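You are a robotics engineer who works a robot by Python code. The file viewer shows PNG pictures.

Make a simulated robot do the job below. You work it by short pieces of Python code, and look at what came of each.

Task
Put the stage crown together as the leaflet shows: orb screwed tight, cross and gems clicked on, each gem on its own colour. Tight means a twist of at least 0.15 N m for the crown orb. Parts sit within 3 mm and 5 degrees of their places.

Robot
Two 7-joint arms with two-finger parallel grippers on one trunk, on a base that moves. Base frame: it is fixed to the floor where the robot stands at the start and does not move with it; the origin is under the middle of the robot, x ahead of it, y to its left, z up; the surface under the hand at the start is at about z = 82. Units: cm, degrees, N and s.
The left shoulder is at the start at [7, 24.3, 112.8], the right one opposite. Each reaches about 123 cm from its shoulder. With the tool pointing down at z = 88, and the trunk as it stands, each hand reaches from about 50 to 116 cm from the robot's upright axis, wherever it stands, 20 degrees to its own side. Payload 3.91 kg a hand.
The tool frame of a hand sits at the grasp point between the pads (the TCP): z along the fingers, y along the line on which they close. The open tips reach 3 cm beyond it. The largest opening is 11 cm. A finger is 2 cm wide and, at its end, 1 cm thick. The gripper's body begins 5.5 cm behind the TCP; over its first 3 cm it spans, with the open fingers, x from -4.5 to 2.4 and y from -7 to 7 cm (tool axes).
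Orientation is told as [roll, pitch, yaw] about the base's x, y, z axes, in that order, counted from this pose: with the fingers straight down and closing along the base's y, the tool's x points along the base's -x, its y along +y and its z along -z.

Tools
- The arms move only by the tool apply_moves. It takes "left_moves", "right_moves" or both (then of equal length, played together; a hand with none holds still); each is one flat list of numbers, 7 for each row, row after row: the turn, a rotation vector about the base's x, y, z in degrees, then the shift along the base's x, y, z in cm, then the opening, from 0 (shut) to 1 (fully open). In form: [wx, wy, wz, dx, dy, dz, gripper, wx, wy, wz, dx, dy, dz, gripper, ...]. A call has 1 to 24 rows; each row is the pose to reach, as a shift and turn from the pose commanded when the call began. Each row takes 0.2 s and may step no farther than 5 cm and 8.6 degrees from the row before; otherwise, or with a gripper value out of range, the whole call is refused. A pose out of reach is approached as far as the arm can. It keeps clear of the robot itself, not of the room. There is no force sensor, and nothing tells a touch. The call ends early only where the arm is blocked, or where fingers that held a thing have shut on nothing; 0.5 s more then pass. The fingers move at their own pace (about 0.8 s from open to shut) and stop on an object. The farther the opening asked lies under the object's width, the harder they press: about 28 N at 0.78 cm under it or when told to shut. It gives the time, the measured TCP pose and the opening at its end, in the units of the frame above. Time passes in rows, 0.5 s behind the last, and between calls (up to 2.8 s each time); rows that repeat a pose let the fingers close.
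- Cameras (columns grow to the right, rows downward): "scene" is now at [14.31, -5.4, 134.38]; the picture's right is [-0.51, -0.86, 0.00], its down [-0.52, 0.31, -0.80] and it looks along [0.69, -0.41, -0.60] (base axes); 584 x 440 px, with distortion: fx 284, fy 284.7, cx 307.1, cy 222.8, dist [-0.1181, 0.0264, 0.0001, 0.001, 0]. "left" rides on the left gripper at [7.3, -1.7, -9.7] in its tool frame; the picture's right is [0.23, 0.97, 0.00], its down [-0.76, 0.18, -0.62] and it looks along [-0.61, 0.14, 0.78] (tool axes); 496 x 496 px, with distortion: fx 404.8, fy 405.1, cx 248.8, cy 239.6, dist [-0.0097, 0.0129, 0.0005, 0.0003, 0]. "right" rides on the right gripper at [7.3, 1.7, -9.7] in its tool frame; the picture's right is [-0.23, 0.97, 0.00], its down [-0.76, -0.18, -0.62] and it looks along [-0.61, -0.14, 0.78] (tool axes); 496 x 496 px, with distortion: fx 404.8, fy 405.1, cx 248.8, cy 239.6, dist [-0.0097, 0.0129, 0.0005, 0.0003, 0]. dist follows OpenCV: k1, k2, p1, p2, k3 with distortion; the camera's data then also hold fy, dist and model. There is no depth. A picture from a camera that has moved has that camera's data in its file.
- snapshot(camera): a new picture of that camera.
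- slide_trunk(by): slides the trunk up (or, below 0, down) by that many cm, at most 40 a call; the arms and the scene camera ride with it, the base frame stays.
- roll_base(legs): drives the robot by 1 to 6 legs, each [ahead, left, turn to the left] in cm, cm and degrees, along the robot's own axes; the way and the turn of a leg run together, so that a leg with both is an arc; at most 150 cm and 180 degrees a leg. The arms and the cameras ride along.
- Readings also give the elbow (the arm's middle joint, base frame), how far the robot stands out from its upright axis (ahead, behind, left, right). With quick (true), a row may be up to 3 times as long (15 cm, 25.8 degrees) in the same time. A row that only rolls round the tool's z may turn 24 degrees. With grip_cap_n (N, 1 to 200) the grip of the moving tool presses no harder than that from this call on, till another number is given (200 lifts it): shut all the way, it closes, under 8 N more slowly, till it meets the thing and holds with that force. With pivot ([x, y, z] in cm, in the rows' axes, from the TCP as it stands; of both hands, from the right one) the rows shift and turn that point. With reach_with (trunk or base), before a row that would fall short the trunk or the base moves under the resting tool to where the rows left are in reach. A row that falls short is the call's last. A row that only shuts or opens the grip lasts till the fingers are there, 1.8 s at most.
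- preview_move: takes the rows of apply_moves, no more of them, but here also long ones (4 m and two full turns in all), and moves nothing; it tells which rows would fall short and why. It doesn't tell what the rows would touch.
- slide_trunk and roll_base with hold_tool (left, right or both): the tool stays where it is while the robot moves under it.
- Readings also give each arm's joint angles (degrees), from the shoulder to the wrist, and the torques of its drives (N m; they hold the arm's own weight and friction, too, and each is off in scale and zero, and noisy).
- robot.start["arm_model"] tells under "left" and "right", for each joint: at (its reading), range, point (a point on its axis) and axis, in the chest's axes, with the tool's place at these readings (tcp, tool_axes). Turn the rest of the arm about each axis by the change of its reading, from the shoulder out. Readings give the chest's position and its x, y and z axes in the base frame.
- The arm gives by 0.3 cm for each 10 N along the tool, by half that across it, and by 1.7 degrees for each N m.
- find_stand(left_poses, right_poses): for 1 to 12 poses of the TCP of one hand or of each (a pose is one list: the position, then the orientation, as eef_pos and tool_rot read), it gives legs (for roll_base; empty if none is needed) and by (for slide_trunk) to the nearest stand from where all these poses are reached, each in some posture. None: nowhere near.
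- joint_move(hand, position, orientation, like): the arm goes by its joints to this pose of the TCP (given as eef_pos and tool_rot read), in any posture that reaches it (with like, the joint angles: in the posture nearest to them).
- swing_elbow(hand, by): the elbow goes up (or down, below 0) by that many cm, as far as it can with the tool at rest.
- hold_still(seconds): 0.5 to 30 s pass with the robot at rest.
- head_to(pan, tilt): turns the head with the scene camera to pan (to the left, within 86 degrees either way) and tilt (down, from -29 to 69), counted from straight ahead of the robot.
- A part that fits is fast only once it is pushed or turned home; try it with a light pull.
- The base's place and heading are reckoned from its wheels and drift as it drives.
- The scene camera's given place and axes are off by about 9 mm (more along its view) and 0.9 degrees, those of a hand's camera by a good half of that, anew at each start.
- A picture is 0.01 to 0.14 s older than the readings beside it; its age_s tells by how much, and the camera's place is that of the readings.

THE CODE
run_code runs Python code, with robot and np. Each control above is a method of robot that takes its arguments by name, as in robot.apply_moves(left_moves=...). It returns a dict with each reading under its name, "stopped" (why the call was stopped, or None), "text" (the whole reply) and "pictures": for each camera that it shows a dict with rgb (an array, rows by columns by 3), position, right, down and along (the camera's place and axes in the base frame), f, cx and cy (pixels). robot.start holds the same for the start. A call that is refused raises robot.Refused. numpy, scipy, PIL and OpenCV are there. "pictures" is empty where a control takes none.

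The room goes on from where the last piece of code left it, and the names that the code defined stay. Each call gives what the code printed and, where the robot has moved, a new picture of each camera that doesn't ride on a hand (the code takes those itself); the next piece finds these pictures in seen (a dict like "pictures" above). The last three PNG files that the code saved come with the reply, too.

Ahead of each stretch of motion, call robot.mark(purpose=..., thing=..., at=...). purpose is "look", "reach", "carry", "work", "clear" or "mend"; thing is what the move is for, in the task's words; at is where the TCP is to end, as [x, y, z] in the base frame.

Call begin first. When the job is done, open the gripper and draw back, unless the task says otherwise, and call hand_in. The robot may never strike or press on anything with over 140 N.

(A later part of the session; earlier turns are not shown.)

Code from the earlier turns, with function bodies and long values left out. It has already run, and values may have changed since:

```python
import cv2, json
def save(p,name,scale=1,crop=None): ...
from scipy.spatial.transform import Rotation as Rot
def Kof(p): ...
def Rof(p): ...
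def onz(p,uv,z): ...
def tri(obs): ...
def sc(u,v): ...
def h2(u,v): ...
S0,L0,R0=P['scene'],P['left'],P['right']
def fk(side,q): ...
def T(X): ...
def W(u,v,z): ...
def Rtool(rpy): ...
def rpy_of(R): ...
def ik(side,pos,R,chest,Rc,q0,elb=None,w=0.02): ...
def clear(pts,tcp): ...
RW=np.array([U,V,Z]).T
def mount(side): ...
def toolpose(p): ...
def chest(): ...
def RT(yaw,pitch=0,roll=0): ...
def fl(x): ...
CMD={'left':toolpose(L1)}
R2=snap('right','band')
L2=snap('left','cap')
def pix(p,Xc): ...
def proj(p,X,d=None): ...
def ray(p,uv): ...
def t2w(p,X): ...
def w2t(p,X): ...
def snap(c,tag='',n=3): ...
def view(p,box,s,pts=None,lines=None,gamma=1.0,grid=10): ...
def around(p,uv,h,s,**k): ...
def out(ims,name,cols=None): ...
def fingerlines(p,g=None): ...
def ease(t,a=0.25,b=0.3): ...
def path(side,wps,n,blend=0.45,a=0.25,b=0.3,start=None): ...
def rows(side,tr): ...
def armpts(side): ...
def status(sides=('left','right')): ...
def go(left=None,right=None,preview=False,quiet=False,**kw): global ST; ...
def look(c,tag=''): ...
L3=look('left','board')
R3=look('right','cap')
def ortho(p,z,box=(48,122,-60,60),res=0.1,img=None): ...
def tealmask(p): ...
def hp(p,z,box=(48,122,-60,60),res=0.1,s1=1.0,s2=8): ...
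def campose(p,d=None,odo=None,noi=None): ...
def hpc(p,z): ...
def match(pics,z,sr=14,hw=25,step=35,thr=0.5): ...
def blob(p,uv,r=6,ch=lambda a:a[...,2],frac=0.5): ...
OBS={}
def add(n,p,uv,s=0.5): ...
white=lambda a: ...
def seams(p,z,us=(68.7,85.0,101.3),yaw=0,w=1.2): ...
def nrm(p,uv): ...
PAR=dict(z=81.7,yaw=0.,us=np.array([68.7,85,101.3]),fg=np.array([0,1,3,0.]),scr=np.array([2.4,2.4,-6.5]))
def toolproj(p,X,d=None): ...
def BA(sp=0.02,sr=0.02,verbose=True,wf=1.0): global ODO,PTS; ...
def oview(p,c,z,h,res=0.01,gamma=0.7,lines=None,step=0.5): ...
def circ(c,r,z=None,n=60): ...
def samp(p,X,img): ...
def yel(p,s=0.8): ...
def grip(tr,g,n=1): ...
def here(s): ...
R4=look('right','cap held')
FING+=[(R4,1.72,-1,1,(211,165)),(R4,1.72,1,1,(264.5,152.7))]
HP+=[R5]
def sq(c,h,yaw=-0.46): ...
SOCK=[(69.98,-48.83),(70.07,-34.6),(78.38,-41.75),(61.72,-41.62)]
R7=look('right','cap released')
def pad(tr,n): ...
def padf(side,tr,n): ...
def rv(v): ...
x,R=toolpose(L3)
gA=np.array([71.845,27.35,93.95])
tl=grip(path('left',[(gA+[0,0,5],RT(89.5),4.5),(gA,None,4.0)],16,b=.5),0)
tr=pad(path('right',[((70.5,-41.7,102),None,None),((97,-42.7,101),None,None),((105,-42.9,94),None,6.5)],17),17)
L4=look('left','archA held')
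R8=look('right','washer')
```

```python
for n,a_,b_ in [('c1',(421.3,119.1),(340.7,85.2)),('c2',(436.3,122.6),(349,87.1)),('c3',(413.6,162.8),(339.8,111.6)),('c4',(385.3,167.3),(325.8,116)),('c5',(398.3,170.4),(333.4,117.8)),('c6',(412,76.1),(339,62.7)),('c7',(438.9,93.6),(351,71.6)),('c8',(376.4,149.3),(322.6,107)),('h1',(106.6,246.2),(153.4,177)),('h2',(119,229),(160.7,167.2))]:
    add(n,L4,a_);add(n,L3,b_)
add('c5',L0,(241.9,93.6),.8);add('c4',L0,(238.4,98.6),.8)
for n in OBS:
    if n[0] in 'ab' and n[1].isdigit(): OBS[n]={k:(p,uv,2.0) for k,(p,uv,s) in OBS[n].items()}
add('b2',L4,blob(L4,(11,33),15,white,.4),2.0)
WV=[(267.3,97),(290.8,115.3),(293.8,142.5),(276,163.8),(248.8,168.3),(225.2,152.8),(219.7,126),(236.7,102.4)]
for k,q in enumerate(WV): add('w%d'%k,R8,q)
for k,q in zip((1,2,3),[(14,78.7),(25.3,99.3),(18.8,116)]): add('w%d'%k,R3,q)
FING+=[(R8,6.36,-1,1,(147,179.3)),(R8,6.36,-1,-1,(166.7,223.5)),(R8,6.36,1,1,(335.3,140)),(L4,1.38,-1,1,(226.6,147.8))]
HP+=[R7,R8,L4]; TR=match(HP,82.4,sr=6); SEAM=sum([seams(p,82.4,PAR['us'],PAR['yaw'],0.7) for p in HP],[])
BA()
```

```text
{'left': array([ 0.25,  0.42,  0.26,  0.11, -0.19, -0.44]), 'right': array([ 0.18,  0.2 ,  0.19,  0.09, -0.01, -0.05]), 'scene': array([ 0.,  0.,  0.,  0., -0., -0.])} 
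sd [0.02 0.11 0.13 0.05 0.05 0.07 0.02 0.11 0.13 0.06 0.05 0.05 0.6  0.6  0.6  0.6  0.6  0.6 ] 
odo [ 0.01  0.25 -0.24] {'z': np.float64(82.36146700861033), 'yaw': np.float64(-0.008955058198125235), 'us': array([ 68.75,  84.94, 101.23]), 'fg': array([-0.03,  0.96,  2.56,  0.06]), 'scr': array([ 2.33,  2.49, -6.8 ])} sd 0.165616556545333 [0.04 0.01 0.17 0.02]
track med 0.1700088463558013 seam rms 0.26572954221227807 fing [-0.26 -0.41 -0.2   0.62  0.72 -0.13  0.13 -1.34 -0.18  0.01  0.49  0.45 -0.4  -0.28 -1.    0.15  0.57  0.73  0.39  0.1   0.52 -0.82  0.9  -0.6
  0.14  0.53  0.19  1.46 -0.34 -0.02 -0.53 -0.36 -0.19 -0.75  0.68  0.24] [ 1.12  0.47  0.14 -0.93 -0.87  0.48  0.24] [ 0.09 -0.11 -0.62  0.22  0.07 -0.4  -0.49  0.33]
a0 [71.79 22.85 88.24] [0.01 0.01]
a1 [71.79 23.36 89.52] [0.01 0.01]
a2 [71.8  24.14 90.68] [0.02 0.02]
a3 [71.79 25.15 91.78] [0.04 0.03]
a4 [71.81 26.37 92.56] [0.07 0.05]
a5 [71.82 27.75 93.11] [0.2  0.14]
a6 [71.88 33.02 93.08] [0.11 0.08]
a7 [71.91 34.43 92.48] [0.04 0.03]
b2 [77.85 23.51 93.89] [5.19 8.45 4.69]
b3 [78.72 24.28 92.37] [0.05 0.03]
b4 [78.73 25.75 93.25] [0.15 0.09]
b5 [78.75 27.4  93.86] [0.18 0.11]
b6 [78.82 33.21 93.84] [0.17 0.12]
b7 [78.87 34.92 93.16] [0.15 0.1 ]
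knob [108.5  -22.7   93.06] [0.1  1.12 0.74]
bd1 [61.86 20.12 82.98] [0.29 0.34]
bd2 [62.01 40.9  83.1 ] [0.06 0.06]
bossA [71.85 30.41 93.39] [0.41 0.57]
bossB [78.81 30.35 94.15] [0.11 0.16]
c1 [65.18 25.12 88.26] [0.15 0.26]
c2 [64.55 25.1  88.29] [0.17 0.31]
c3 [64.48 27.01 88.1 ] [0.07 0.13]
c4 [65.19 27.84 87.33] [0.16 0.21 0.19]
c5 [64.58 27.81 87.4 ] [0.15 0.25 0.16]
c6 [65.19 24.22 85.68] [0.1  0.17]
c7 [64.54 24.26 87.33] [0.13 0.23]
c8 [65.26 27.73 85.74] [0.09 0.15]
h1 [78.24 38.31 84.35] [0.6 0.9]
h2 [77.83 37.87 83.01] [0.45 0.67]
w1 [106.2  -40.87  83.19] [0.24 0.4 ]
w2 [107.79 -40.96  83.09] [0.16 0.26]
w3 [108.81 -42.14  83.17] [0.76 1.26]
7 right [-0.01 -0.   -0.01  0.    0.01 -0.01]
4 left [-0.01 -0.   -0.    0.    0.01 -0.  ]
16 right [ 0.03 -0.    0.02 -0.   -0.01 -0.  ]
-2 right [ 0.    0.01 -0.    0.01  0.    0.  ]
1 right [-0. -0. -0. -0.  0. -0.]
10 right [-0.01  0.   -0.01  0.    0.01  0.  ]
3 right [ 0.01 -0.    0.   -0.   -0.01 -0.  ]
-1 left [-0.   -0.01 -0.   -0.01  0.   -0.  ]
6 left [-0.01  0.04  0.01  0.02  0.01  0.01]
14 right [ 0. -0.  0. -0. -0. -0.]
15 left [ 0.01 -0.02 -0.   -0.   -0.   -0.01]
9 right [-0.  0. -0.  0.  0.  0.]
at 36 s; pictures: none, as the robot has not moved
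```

```python
add('b3',L4,OBS['b2'].pop(L4['i'])[1],2.0); OBS['knob'].pop(R4['i'])
BA(verbose=False)
for n in ['b2','b3','b4','knob','bossA','bossB','w1','w2','w3','c1','c2','c3']: print(n,PTS[n],[ (proj(p,PTS[n])[0]-uv).round(1) for p,uv,s in OBS[n].values()])
pa=[blob(L4,proj(L4,PTS['a%d'%k])[0]+[1,1],13,white,.4) for k in range(6)]; pa[4]=np.array([250.6,161.8]); pa[5]=np.array([240.2,207.7])
for k in range(6): print(pa[k],proj(L4,PTS['a%d'%k])[0],w2t(L4,onz(L4,pa[k],PTS['a%d'%k][2])),w2t(L4,PTS['a%d'%k]))
B=PTS['bossA']
out([oview(L4,B,B[2],2,lines=[circ(B,1.4),circ(B,.53)]),oview(L3,B,B[2],2,lines=[circ(B,1.4),circ(B,.53)])]+[oview(p,PTS['bossB'],PTS['bossB'][2],2,lines=[circ(PTS['bossB'],1.4),circ(PTS['bossB'],.53)]) for p in (L4,L3)]+[oview(p,s,87.0,2,lines=[sq([*s,0],.62),sq([*s,0],.92)]) for p in (R7,R2) for s in SOCK],'o.png',4)
```

```text
{'left': array([ 0.24,  0.43,  0.26,  0.14, -0.18, -0.44]), 'right': array([ 0.18,  0.21,  0.19,  0.11, -0.01, -0.06]), 'scene': array([-0., -0.,  0., -0., -0.,  0.])} 
sd [0.02 0.11 0.13 0.05 0.05 0.07 0.02 0.11 0.13 0.06 0.05 0.05 0.6  0.6  0.6  0.6  0.6  0.6 ] 
odo [ 0.01  0.26 -0.25] {'z': np.float64(82.35720934356802), 'yaw': np.float64(-0.008898479224065201), 'us': array([ 68.75,  84.94, 101.22]), 'fg': array([-0.04,  0.96,  2.56,  0.06]), 'scr': array([ 2.32,  2.49, -6.8 ])} sd 0.16307131596074095 [0.04 0.01 0.16 0.02]
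track med 0.16763545143923755 seam rms 0.2700611078513267 fing [-0.24 -0.42 -0.2   0.62  0.7  -0.08  0.11 -1.3  -0.17  0.    0.48  0.44 -0.41 -0.27 -1.    0.16  0.58  0.72  0.39  0.1   0.51 -0.82  0.89 -0.6
  0.15  0.53  0.19  1.46 -0.34 -0.03 -0.53 -0.36 -0.2  -0.75  0.69  0.26] [ 1.06  0.4   0.17 -0.86 -0.96  0.41  0.28] [ 0.12 -0.13 -0.59  0.25  0.09 -0.4  -0.47  0.33]
b2 [78.69 23.05 91.25] [array([-0.2, -0.2]), array([0.1, 1.2])]
b3 [78.7  24.33 92.23] [array([ 0.6, -0.8]), array([0.9, 1.5]), array([-1.5, -1.3])]
b4 [78.73 25.75 93.25] [array([-0.3, -0.3]), array([0.1, 1.2])]
knob [108.6  -22.72  92.77] [array([ 0. , -0.4]), array([-0.2, -0.1])]
bossA [71.85 30.4  93.39] [array([-0.,  1.]), array([-0.3, -0.4])]
bossB [78.81 30.35 94.15] [array([0.2, 0.8]), array([-0.1, -0. ])]
w1 [106.2  -40.87  83.19] [array([0. , 0.6]), array([-0.1, -0. ])]
w2 [107.79 -40.96  83.09] [array([0. , 0.7]), array([-0.1, -0.4])]
w3 [108.81 -42.14  83.17] [array([-0.,  1.]), array([-0.1, -1. ])]
c1 [65.18 25.12 88.26] [array([-0.1, -0.6]), array([-0.1,  1. ])]
c2 [64.55 25.1  88.3 ] [array([-0.1, -0.6]), array([-0.1,  1.1])]
c3 [64.48 27.01 88.11] [array([-0.1, -0.4]), array([-0. ,  0.8])]
[276.    11.97] [275.1   10.77] [4.66 0.01 5.76] [ 4.69 -0.03  5.76]
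[273.43  36.48] [272.53  35.25] [4.15 0.01 4.48] [ 4.18 -0.03  4.48]
[268.12  71.72] [266.84  70.65] [3.37 0.   3.31] [ 3.39 -0.04  3.31]
[260.91 114.91] [259.52 114.91] [2.39 0.01 2.22] [ 2.38 -0.03  2.22]
[250.6 161.8] [249.23 162.23] [ 1.18 -0.02  1.45] [ 1.15 -0.06  1.45]
[240.2 207.7] [238.8  208.68] [-0.18 -0.03  0.89] [-0.23 -0.06  0.89]
at 36 s; pictures: o.png
```

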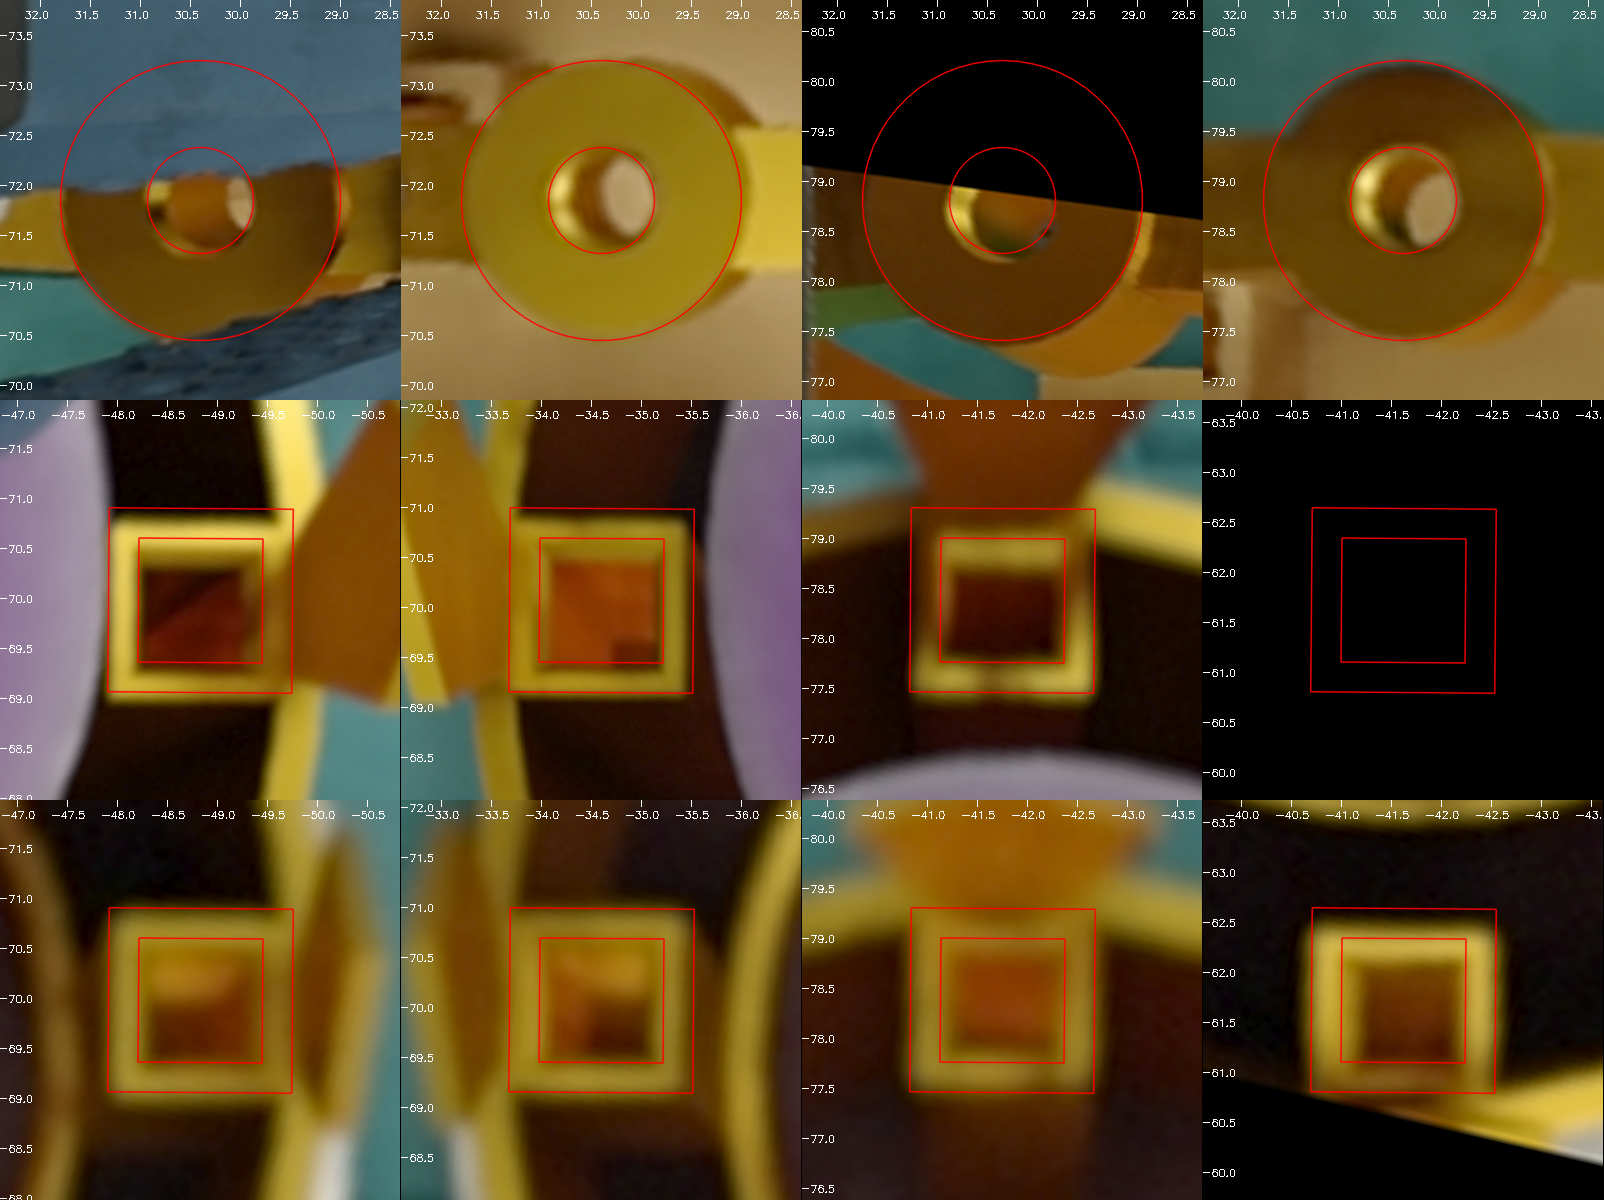

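```python
C=np.array([69.95,-41.70]); CY=-0.43
ARCH=np.array([w2t(L4,X) for X in ([71.85,30.40,93.39],[71.79,23.28,83.0],[71.91,37.52,83.0])]); print(ARCH); ARCH[:,1]=0
X=np.array([onz(R8,q,83.08) for q in WV]); wc=X.mean(0); d=X-wc
print(wc,np.linalg.norm(d,axis=1),(np.degrees(np.arctan2(d[:,1],d[:,0])))%45-22.5)
# leaflet rectified
Q=np.array([[76.3,17,82.4],[76.0,-24.6,82.4],[86,-25,109.6]])
def plane_view(p,o,ex,ey,w,h,res):
    a,b=np.meshgrid(np.arange(0,w,res),np.arange(h,0,-res)); q=proj(p,o+a.reshape(-1,1)*ex+b.reshape(-1,1)*ey).reshape(*a.shape,2).astype(np.float32)
    return cv2.remap(p['rgb'],q[...,0],q[...,1],cv2.INTER_CUBIC)
ex=Q[1]-Q[0];ex/=np.linalg.norm(ex);ey=Q[2]-Q[1];ey-=ex*(ex@ey);ey/=np.linalg.norm(ey)
out(plane_view(L2,Q[0],ex,ey,42,29,0.024),'l.png')
out(view(R8,(210,85,305,180),8,lines=[proj(R8,np.r_[X,X[:1]]),(proj(R8,np.r_[X,X[:1]]-[0,0,.72]),1)],gamma=.6),'r.png')
```

```text
[[-2.88 -0.09  0.63]
 [ 4.28 -0.02 11.  ]
 [-9.96 -0.11 11.04]]
[106.85 -42.79  83.08] [2.07 2.03 2.04 2.05 2.08 2.06 2.05 2.04] [-4.06 -4.05 -3.43 -3.84 -3.24 -4.32 -4.06 -3.9 ]
at 36 s; pictures: l.png, r.png
```

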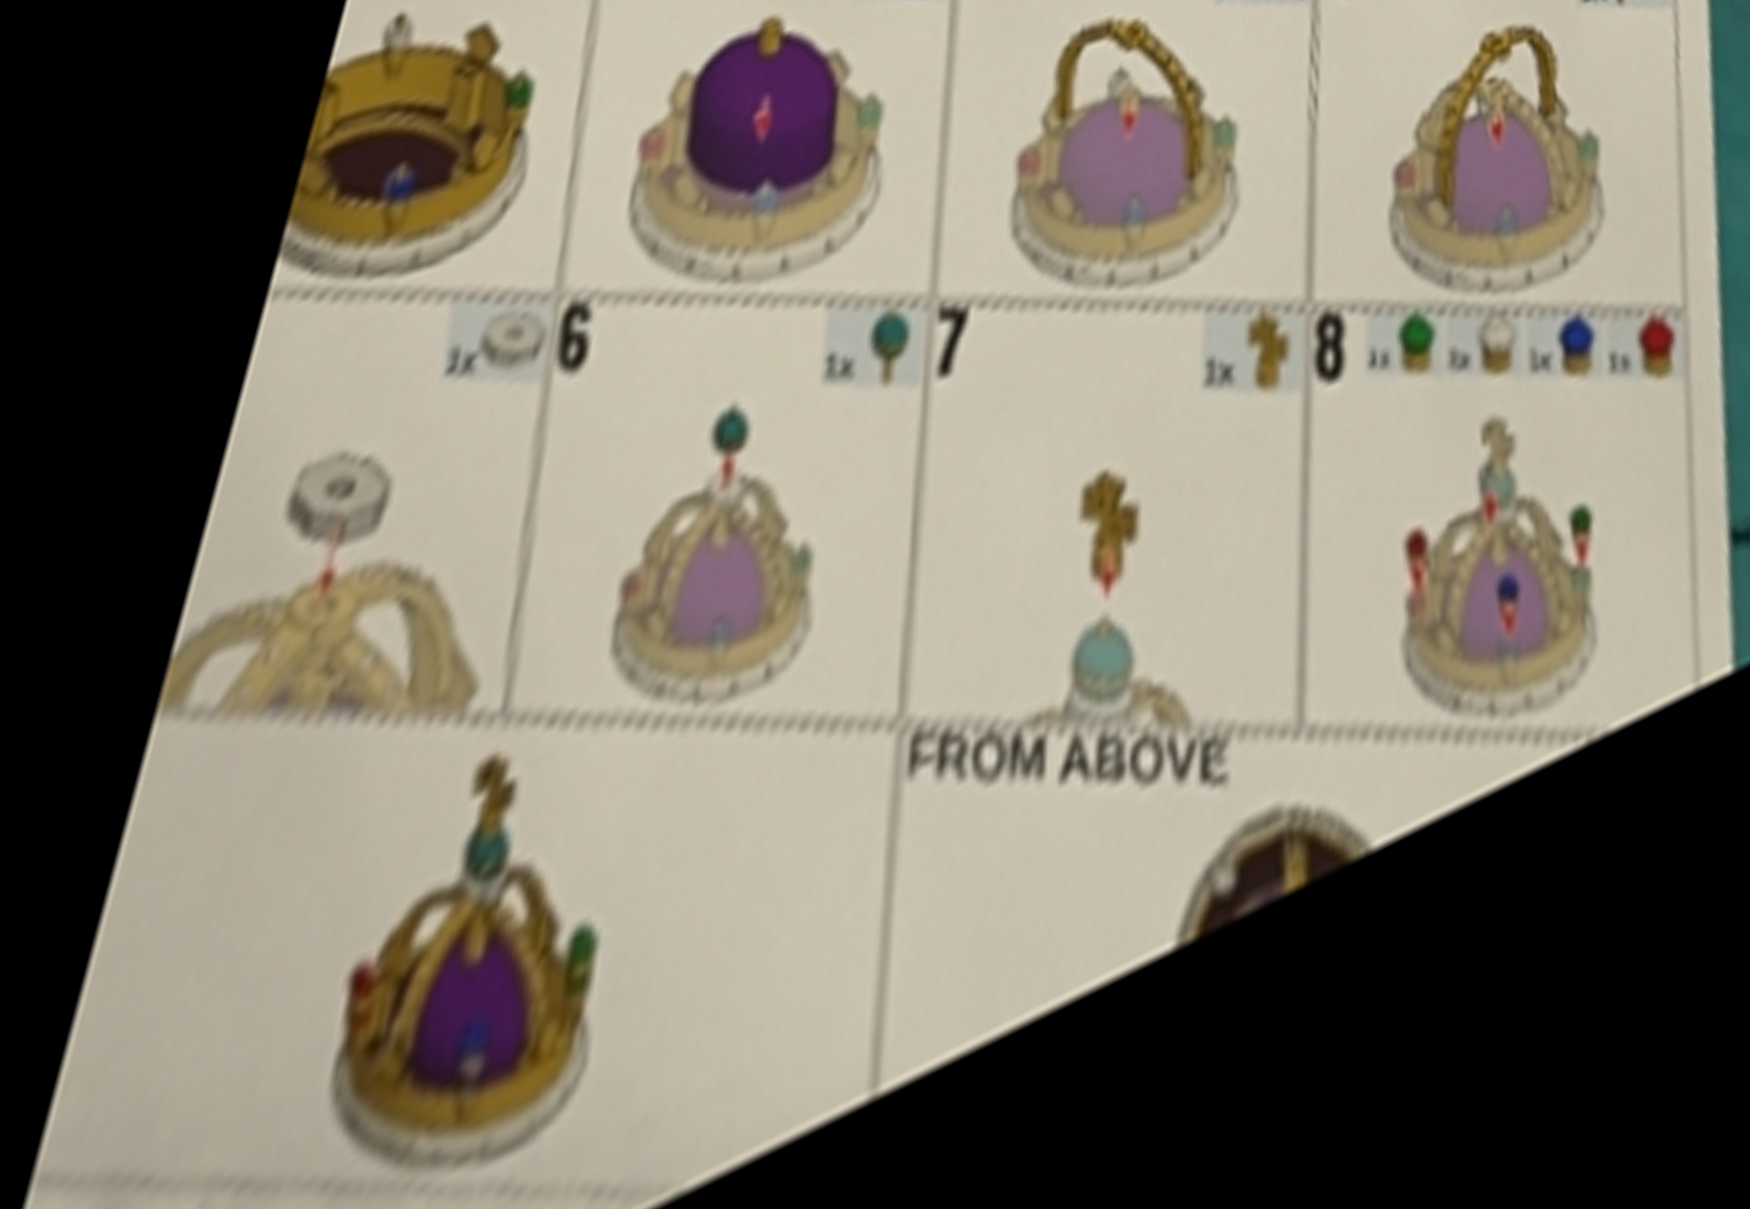

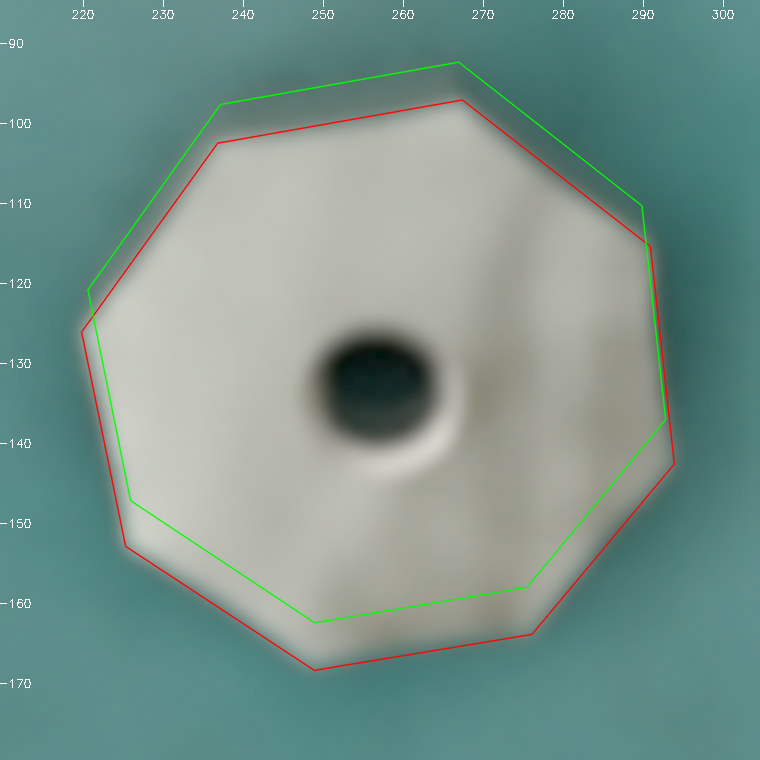

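```python
gW=np.array([106.88,-42.77,85.13])
robot.mark(purpose='reach',thing='washer',at=fl(RW@gW))
go(right=grip(path('right',[(gW+[0,0,3.5],RT(-3.9),5.8),(gW,None,5.5)],8,b=.55),0))
R9=look('right','washer held')
out(view(R9,(130,90,370,300),5,lines=[proj(R9,np.r_[X,X[:1]])],gamma=.7),'r.png')
```

```text
t 38.6 stopped None trunk [-72.2, 21.8]
right cmd [106.88 -42.77  85.13] [ 0.   0.  -3.9] read [106.87 -42.85  85.12] [-0.2  0.2 -3.6] gap 3.66
   q [72.7, 38.0, -86.3, 74.4, 78.3, -79.5, 40.3] tau [51.63, 1.52, 15.65, 6.61, -0.4, -0.04, -0.38] elbow [ 65. -69. 115.] clr [40. 30. 19. 15.]
pic 17 right [106.76 -42.8   85.1 ] [-0.27  0.14 -3.65] off cmd [-0.12 -0.03 -0.03] [-0.26  0.16  0.25]
at 39 s; pictures: scene, r.png
```

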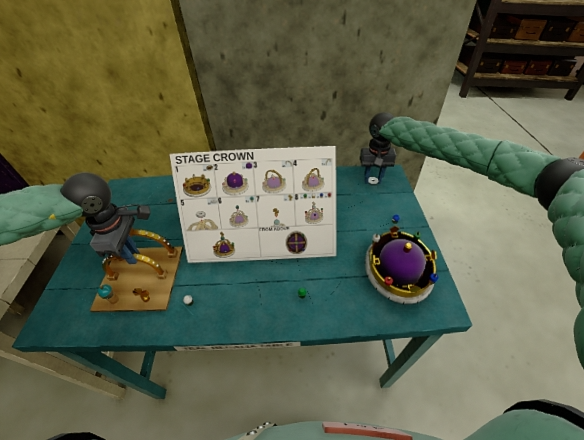

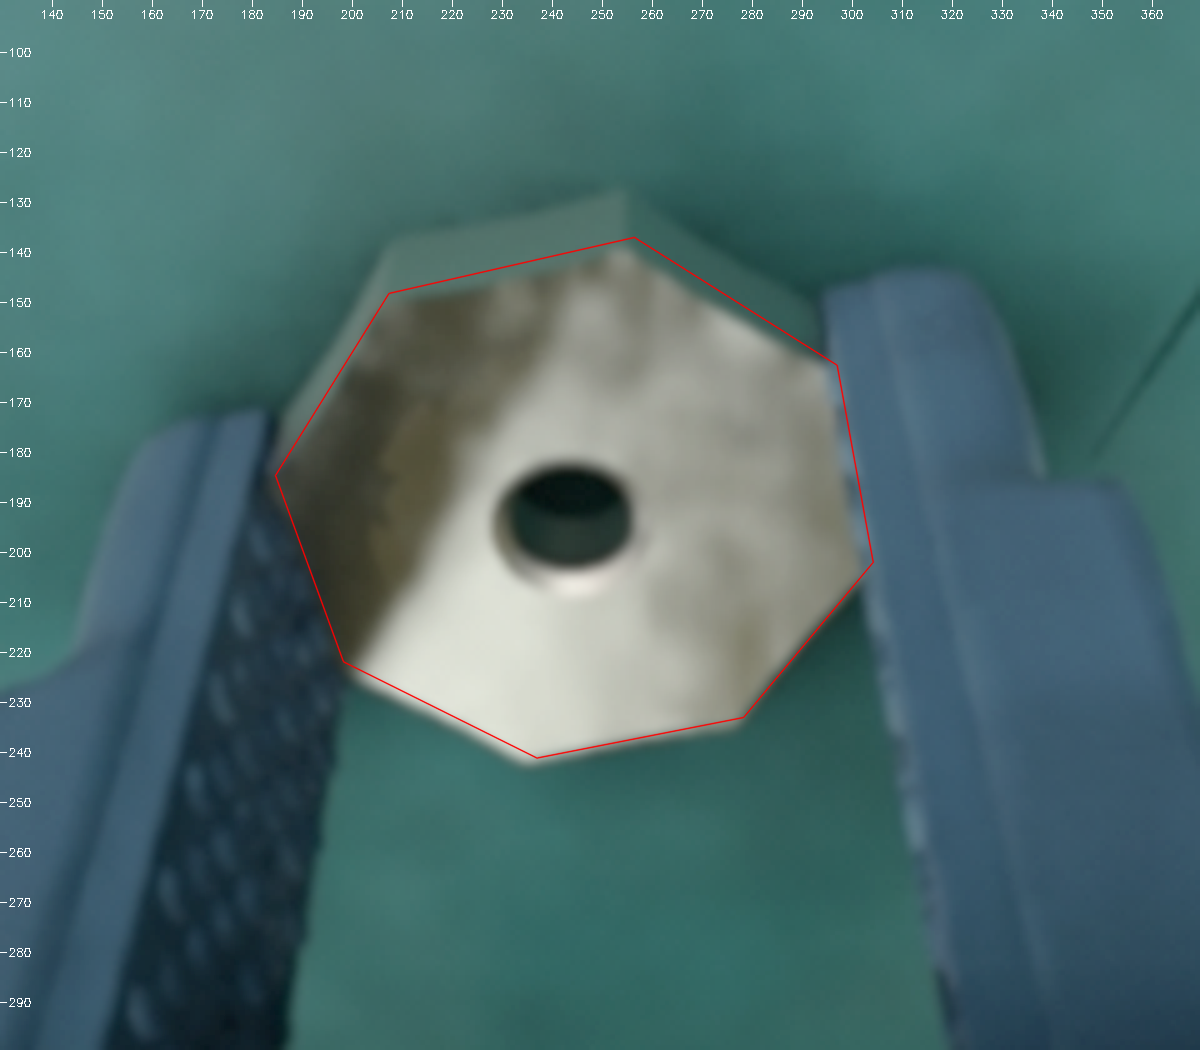

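```python
WASH=w2t(R9,onz(R9,(244,195.5),83.08)); print('washer top centre in tool',WASH)
def vis(side,pos,R,X):
    p=R9 if side=='right' else L4; return toolproj(p,(np.array(X,float)-pos)@R).round(0)
feat=[[*s,87] for s in SOCK]+[[*C,95]]
for pos,yaw,pit in [((66,-66,101),55,-20),((66,-64,102),50,-25),((65,-63,102),50,-25),((64,-62,102),45,-25)]:
    q,e,pts=ik('right',W(*pos),RW@RT(yaw,pit),*chest(),np.array([72,70,-86,125,78,-79,40.]),elb=120)
    print(pos,yaw,pit,vis('right',np.array(pos),RT(yaw,pit),feat).tolist(),q.round(0),e.round(2),T(pts[3]))
```

```text
washer top centre in tool [-0.16 -0.04  2.02]
(66, -66, 101) 55 -20 [[358.0, 175.0], [437.0, 233.0], [329.0, 247.0], [498.0, 157.0], [431.0, 288.0]] [ 130.  102. -136.  127.   89.  -72.  -29.] 0.0 [ 16.31 -91.11 120.23]
(66, -64, 102) 50 -25 [[353.0, 123.0], [447.0, 180.0], [332.0, 201.0], [508.0, 92.0], [435.0, 238.0]] [ 127.  103. -133.  129.   89.  -66.  -23.] 0.0 [ 15.34 -90.99 120.21]
(65, -63, 102) 50 -25 [[335.0, 126.0], [432.0, 183.0], [318.0, 204.0], [487.0, 95.0], [416.0, 240.0]] [ 125.  104. -132.  131.   89.  -66.  -22.] 0.0 [ 14.77 -90.92 120.2 ]
(64, -62, 102) 45 -25 [[332.0, 122.0], [442.0, 173.0], [325.0, 200.0], [490.0, 80.0], [422.0, 234.0]] [ 123.  105. -130.  134.   85.  -65.  -15.] 0.0 [ 13.93 -90.79 120.19]
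at 39 s; pictures: none, as the robot has not moved
```

```python
for pos,yaw,pit in [((78,-66,102),85,-18),((78,-66,102),80,-20),((80,-65,102),90,-20),((76,-66,102),80,-20)]:
    q,e,pts=ik('right',W(*pos),RW@RT(yaw,pit),*chest(),np.array([72,70,-86,125,78,-79,40.]),elb=122)
    print(pos,yaw,pit,vis('right',np.array(pos),RT(yaw,pit),feat).tolist(),q.round(0),e.round(2),T(pts[3]))
def place_pose(P_tool,P_world):
    """tool pose that takes the tool points to the world points"""
    a,b=np.array(P_tool),np.array(P_world); R=Rot.align_vectors(b-b.mean(0),a-a.mean(0))[0].as_matrix(); return b.mean(0)-R@a.mean(0),R
def crown(du,dv,z): 
    a=np.radians(CY); return np.array([C[0]+du*np.cos(a)-dv*np.sin(a),C[1]+du*np.sin(a)+dv*np.cos(a),z])
pA,RA=place_pose(ARCH,[crown(0,0,88+10.39),crown(0,-7.12,88),crown(0,7.12,88)]); print(pA,rpy_of(RA))
p0=CMD['left'][0]
tl1=path('left',[(p0+[0,0,3],None,None)],4,a=1,b=0)
tl=path('left',[(p0+[0,0,10],None,None),((69,-10,108),RA,None),((pA[0],pA[1],108),None,None),(pA,None,None)],32,a=.25,b=.3)
tr=path('right',[(CMD['right'][0]+[0,0,10],None,None),((77,-66,102),RT(82,-20),None)],22)
print(np.linalg.norm(np.diff([t[0] for t in tl],axis=0),axis=1))
go(tl[1::2],pad(tr,32)[1::2],preview=True)
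```

```text
(78, -66, 102) 85 -18 [[393.0, 169.0], [394.0, 255.0], [307.0, 238.0], [488.0, 197.0], [420.0, 295.0]] [ 46.  81. -51. 110.  99. -79. -60.] 0.0 [ 31.24 -90.89 122.21]
(78, -66, 102) 80 -20 [[411.0, 148.0], [418.0, 235.0], [326.0, 223.0], [515.0, 171.0], [445.0, 276.0]] [ 43.  82. -47. 111. 100. -76. -56.] 0.0 [ 30.47 -91.02 122.24]
(80, -65, 102) 90 -20 [[399.0, 156.0], [385.0, 245.0], [303.0, 223.0], [484.0, 190.0], [417.0, 284.0]] [ 56.  79. -60. 108. 101. -79. -66.] 0.0 [ 33.7  -90.4  122.12]
(76, -66, 102) 80 -20 [[385.0, 156.0], [399.0, 240.0], [306.0, 228.0], [490.0, 178.0], [419.0, 281.0]] [ 30.  83. -35. 113.  99. -76. -56.] 0.0 [ 28.58 -91.29 122.31]
[ 69.93 -44.58  99.01] [ 0.   -0.19 89.57]
[0.73 1.21 1.68 2.16 2.6  3.04 3.58 3.8  3.8  3.8  3.8  3.8  3.8  3.8  3.8  3.8  3.8  3.8  3.8  3.8  3.8  3.72 3.35 2.94 2.48 2.15 1.77 1.37 0.97
 0.58 0.18]
every row is in reach
at 39 s; pictures: scene
```

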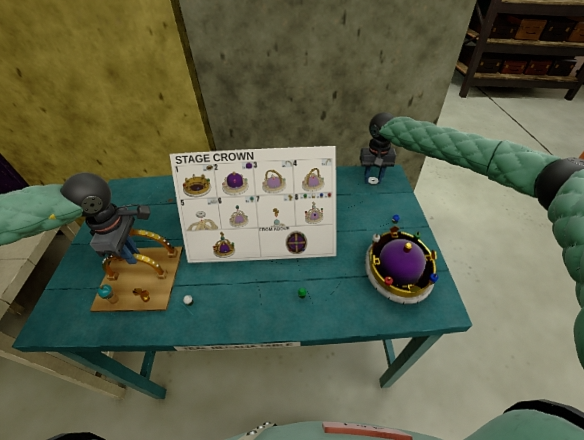

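```python
tl=path('left',[(p0+[0,0,9],None,None),((69,-10,107.5),RA,None),((pA[0],pA[1],107.5),None,None),(pA+[0,0,.3],None,None)],24,a=.2,b=.25)
print(np.linalg.norm(np.diff([p0]+[t[0] for t in tl],axis=0),axis=1))
tr=pad(path('right',[(CMD['right'][0]+[0,0,10],None,None),((81,-65,102),RT(94,-18),None)],20),24)
robot.mark(purpose='carry',thing='short arch',at=fl(RW@(pA-[0,0,3.5])))
go(tl,tr)
L5=look('left','archA hover');R10=look('right','archA hover');S7=snap('scene')
def socks(p,z=87.0): return [proj(p,sq(crown(a,b,z),h)) for a,b in((0,-7.12),(0,7.12),(8.33,0),(-8.33,0)) for h in(.89,)]
def feet(p,ph,A): return [(proj(p,t2w(ph,np.array([[.5,.5,0],[.5,-.5,0],[-.5,-.5,0],[-.5,.5,0],[.5,.5,0]])+f)),1) for f in A[1:]]
out(view(L5,(0,0,496,380),3,lines=socks(L5)+feet(L5,L5,ARCH),pts=pa,gamma=.8,grid=50),'l.png')
out(view(R10,(150,50,496,380),4,lines=socks(R10)+feet(R10,L5,ARCH),gamma=.8,grid=50),'r.png')
print(t2w(L5,ARCH))
```

```text
[0.52 1.49 2.46 3.37 4.22 4.66 4.66 4.66 4.66 4.66 4.66 4.66 4.66 4.66 4.66 4.66 4.66 4.66 4.25 3.27 2.68 1.92 1.14 0.37]
Traceback (most recent call last):
  File "code31", line 6, in <module>
    go(tl,tr)
    ~~^^^^^^^
  File "code11", line 38, in go
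    ST=robot.apply_moves(**args,**kw)
Refused: row 6 steps farther than a row can; nothing moved
at 39 s; pictures: scene
```

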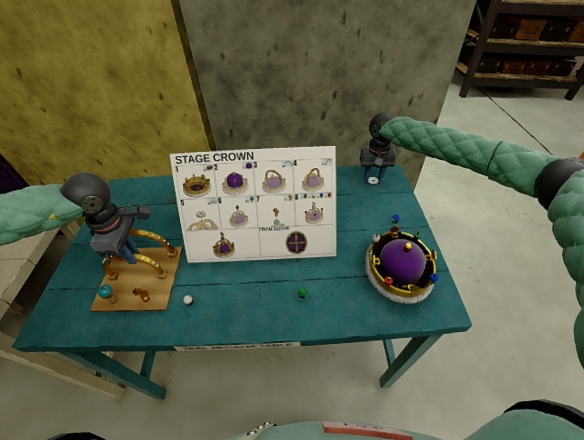

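```python
def steps(side,tr):
    Ps=[CMD[side][0]]+[t[0] for t in tr]; r=Rot.from_matrix([CMD[side][1]]+[t[1] for t in tr])
    return np.linalg.norm(np.diff(Ps,axis=0),axis=1).max(),np.degrees((r[1:]*r[:-1].inv()).magnitude()).max()
print(steps('right',tr))
tr=path('right',[(CMD['right'][0]+[0,0,10],None,None),((81,-65,102),RT(94,-18),None)],24,a=.15); print(steps('right',tr))
go(tl,tr)
L5=look('left','archA hover');R10=look('right','archA hover');S7=snap('scene')
def socks(p,z=87.0): return [proj(p,sq(crown(a,b,z),h)) for a,b in((0,-7.12),(0,7.12),(8.33,0),(-8.33,0)) for h in(.89,)]
def feet(p,ph,A): return [(proj(p,t2w(ph,np.array([[.5,.5,0],[.5,-.5,0],[-.5,-.5,0],[-.5,.5,0],[.5,.5,0]])+f)),1) for f in A[1:]]
out(view(L5,(0,0,496,380),3,lines=socks(L5)+feet(L5,L5,ARCH),pts=pa,gamma=.8,grid=50),'l.png')
out(view(R10,(150,50,496,380),4,lines=socks(R10)+feet(R10,L5,ARCH),gamma=.8,grid=50),'r.png')
print(t2w(L5,ARCH))
```

```text
(np.float64(3.38759869268845), np.float64(8.746614524302263))
(np.float64(3.560088878048118), np.float64(6.925273547919457))
t 44.5 stopped None trunk [-72.2, 21.8]
left cmd [ 69.93 -44.58  99.31] [ 0.   -0.19 89.57] read [ 69.98 -44.44  99.44] [-0.1 -0.3 90. ] gap 1.38
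   q [85.1, -0.6, -94.9, 101.0, -96.4, 86.3, 12.4] tau [39.79, -0.11, 16.61, -1.31, -0.51, 0.7, 0.2] elbow [ 76.   6. 123.] clr [ 9.  7.  9. 16.]
right cmd [ 81. -65. 102.] [ -0. -18.  94.] read [ 81.02 -64.94 101.98] [ -0.1 -18.   94.1] gap 3.66
   q [71.3, 78.8, -76.2, 108.2, 101.2, -79.2, -67.6] tau [27.12, 8.86, 17.91, 3.69, 0.01, 0.03, -0.31] elbow [ 35. -91. 124.] clr [62. 64. 41. 34.]
pic 18 left [ 69.94 -44.42  99.3 ] [-0.2  -0.28 89.93] off cmd [ 0.01  0.15 -0.01] [ 0.09 -0.2   0.36]
pic 19 right [ 81.03 -65.   102.04] [ -0.17 -18.09  94.36] off cmd [ 0.03 -0.    0.04] [ 0.1  -0.15  0.31]
[[ 69.95 -41.55  98.68]
 [ 69.98 -48.65  88.28]
 [ 69.99 -34.41  88.31]]
at 45 s; pictures: scene, l.png, r.png
```

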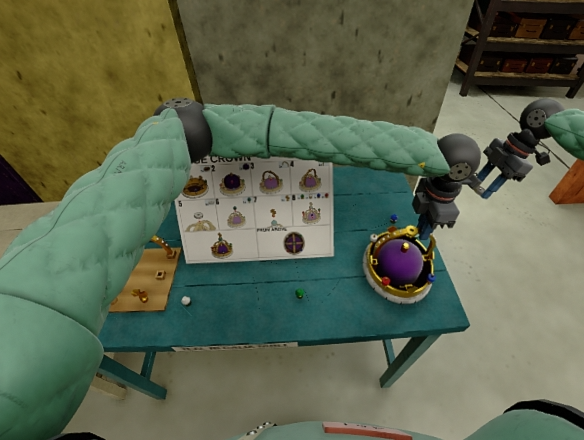

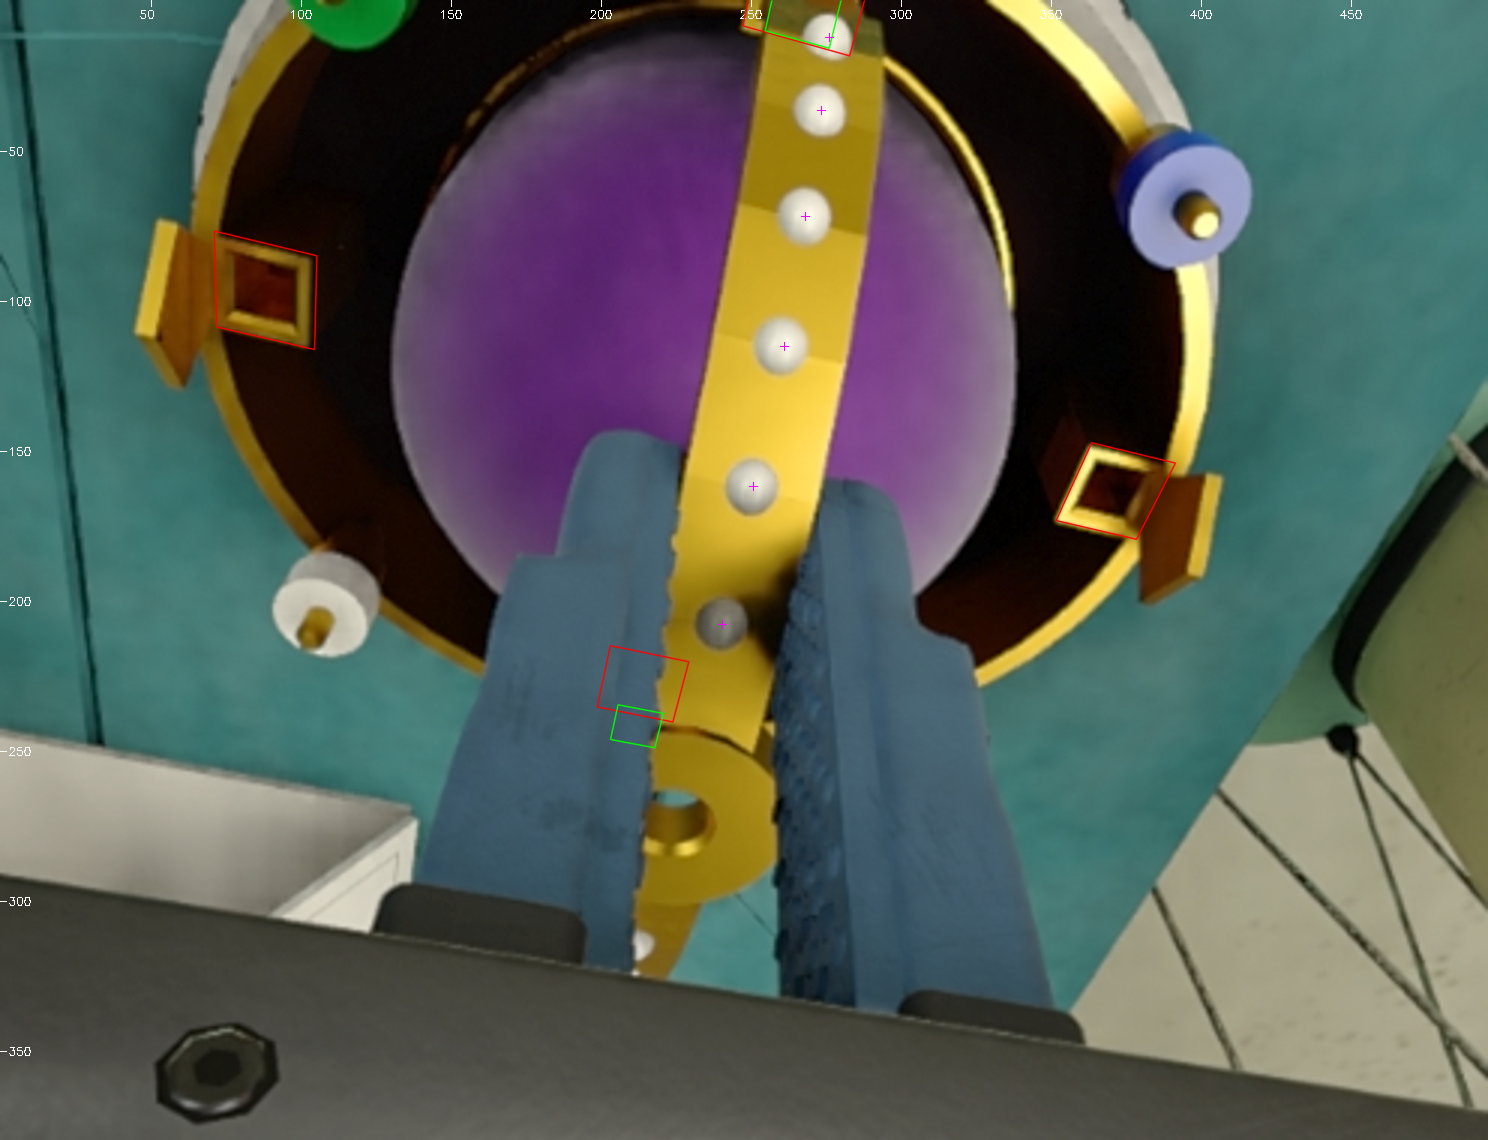

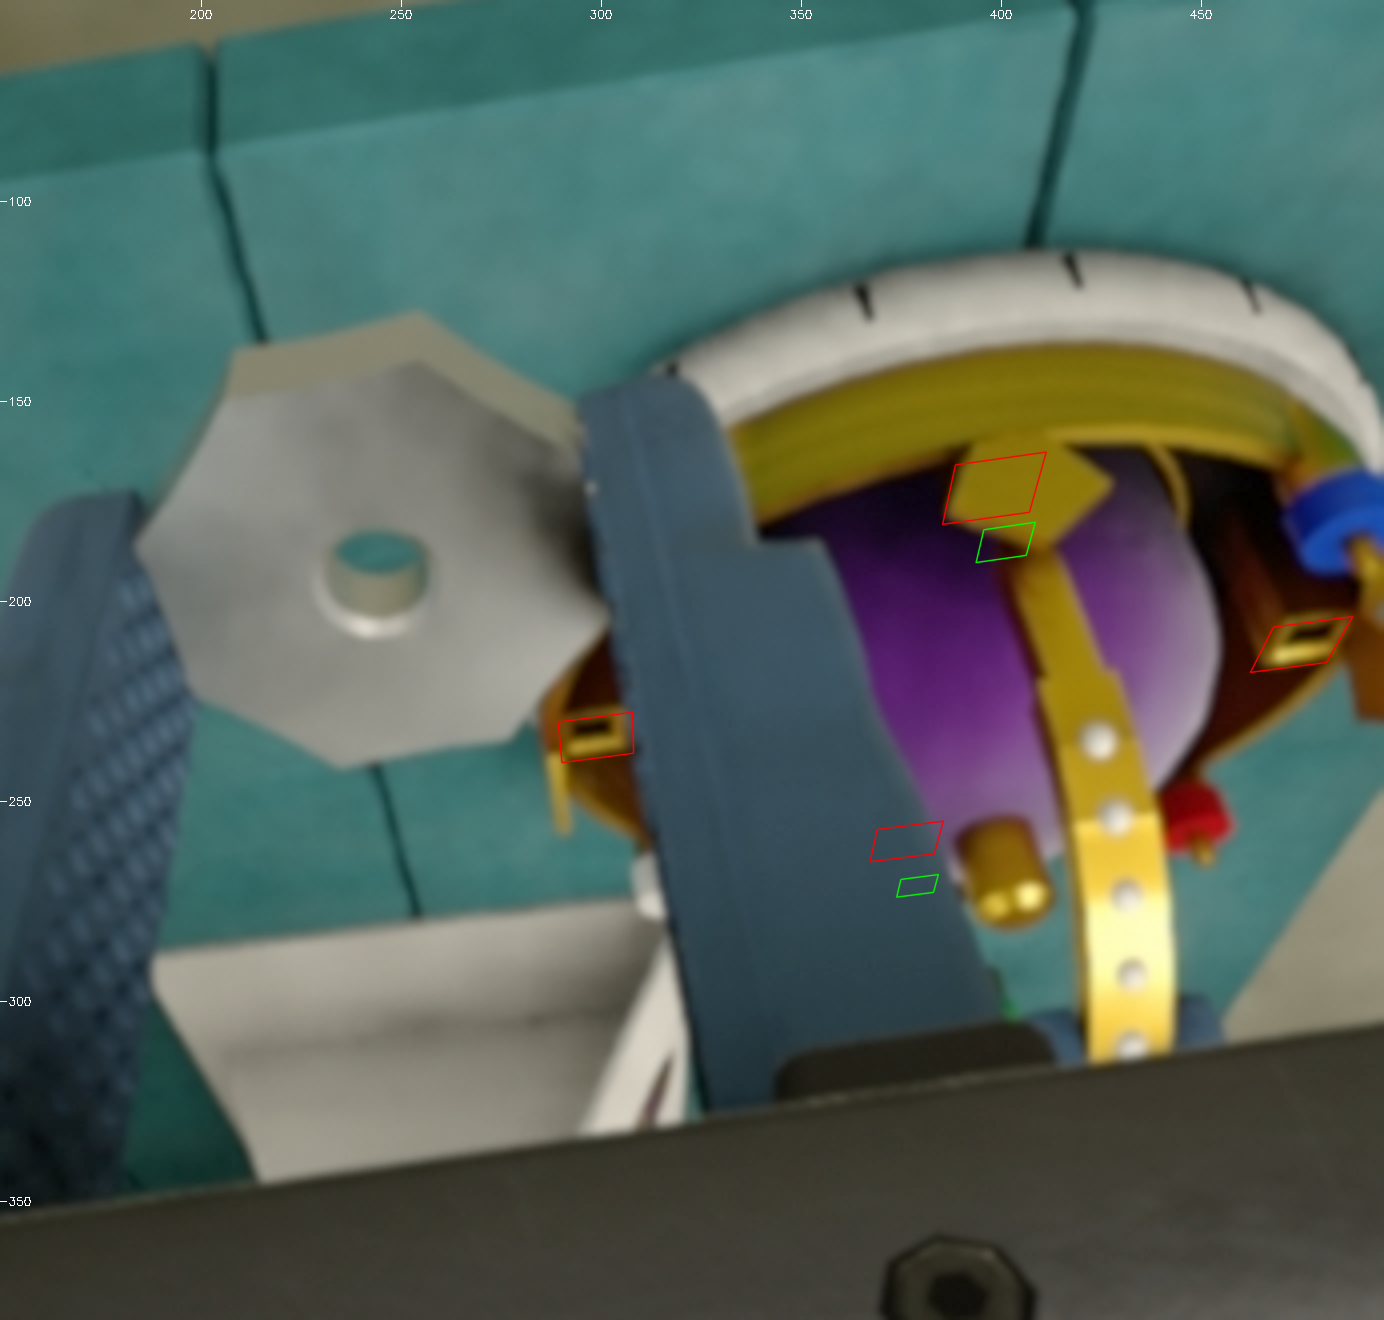

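```python
PT=np.array([w2t(L4,onz(L4,pa[k],PTS['a%d'%k][2])) for k in range(6)])
for k in range(4):
    q=proj(R10,t2w(L5,PT[k]))[0]; b=blob(R10,q,6,white,.4); Xk,e=tri([(R10,b),(L5,blob(L5,pa[k],13,white,.4))]); print(q,b,w2t(L5,Xk),PT[k],e)
SC=[(0,-7.12),(0,7.12),(8.33,0),(-8.33,0)]
out([oview(p,crown(*s,87),87.0,2,lines=[sq(crown(*s,87),.89),sq(crown(*s,87),.55)]) for p in (L5,R10) for s in SC[2:]]+[oview(L5,crown(a,b,88),88.0,2,lines=[circ(crown(a,b,88),1.0),circ(crown(a,b,88),.25)]) for a,b in((-7.0,-5.9),(7.0,5.9))]+[oview(R2,crown(a,b,88),88.0,2,lines=[circ(crown(a,b,88),1.0),circ(crown(a,b,88),.25)]) for a,b in((-7.0,-5.9),(7.0,5.9))],'o.png',4)
for q in [(409.5,219.5),(429,217)]:
    o,d=ray(R10,q); print('shoulder',o+d*(-49.15-o[1])/d[1])
```

```text
[422.28 236.23] [424.54 235.1 ] [4.69 0.08 5.8 ] [4.66 0.01 5.76] [0.09, 0.09]
[426.33 254.98] [428.87 254.44] [4.19 0.08 4.46] [4.15 0.01 4.48] [0.09, 0.09]
[429.06 274.53] [432.31 277.83] [3.49 0.02 2.96] [3.37 0.   3.31] [0.07, 0.07]
[430.91 294.37] [433.39 290.69] [2.35 0.13 2.47] [2.39 0.01 2.22] [0.13, 0.13]
shoulder [ 70.44 -49.15  92.  ]
shoulder [ 69.03 -49.15  92.01]
at 45 s; pictures: o.png
```

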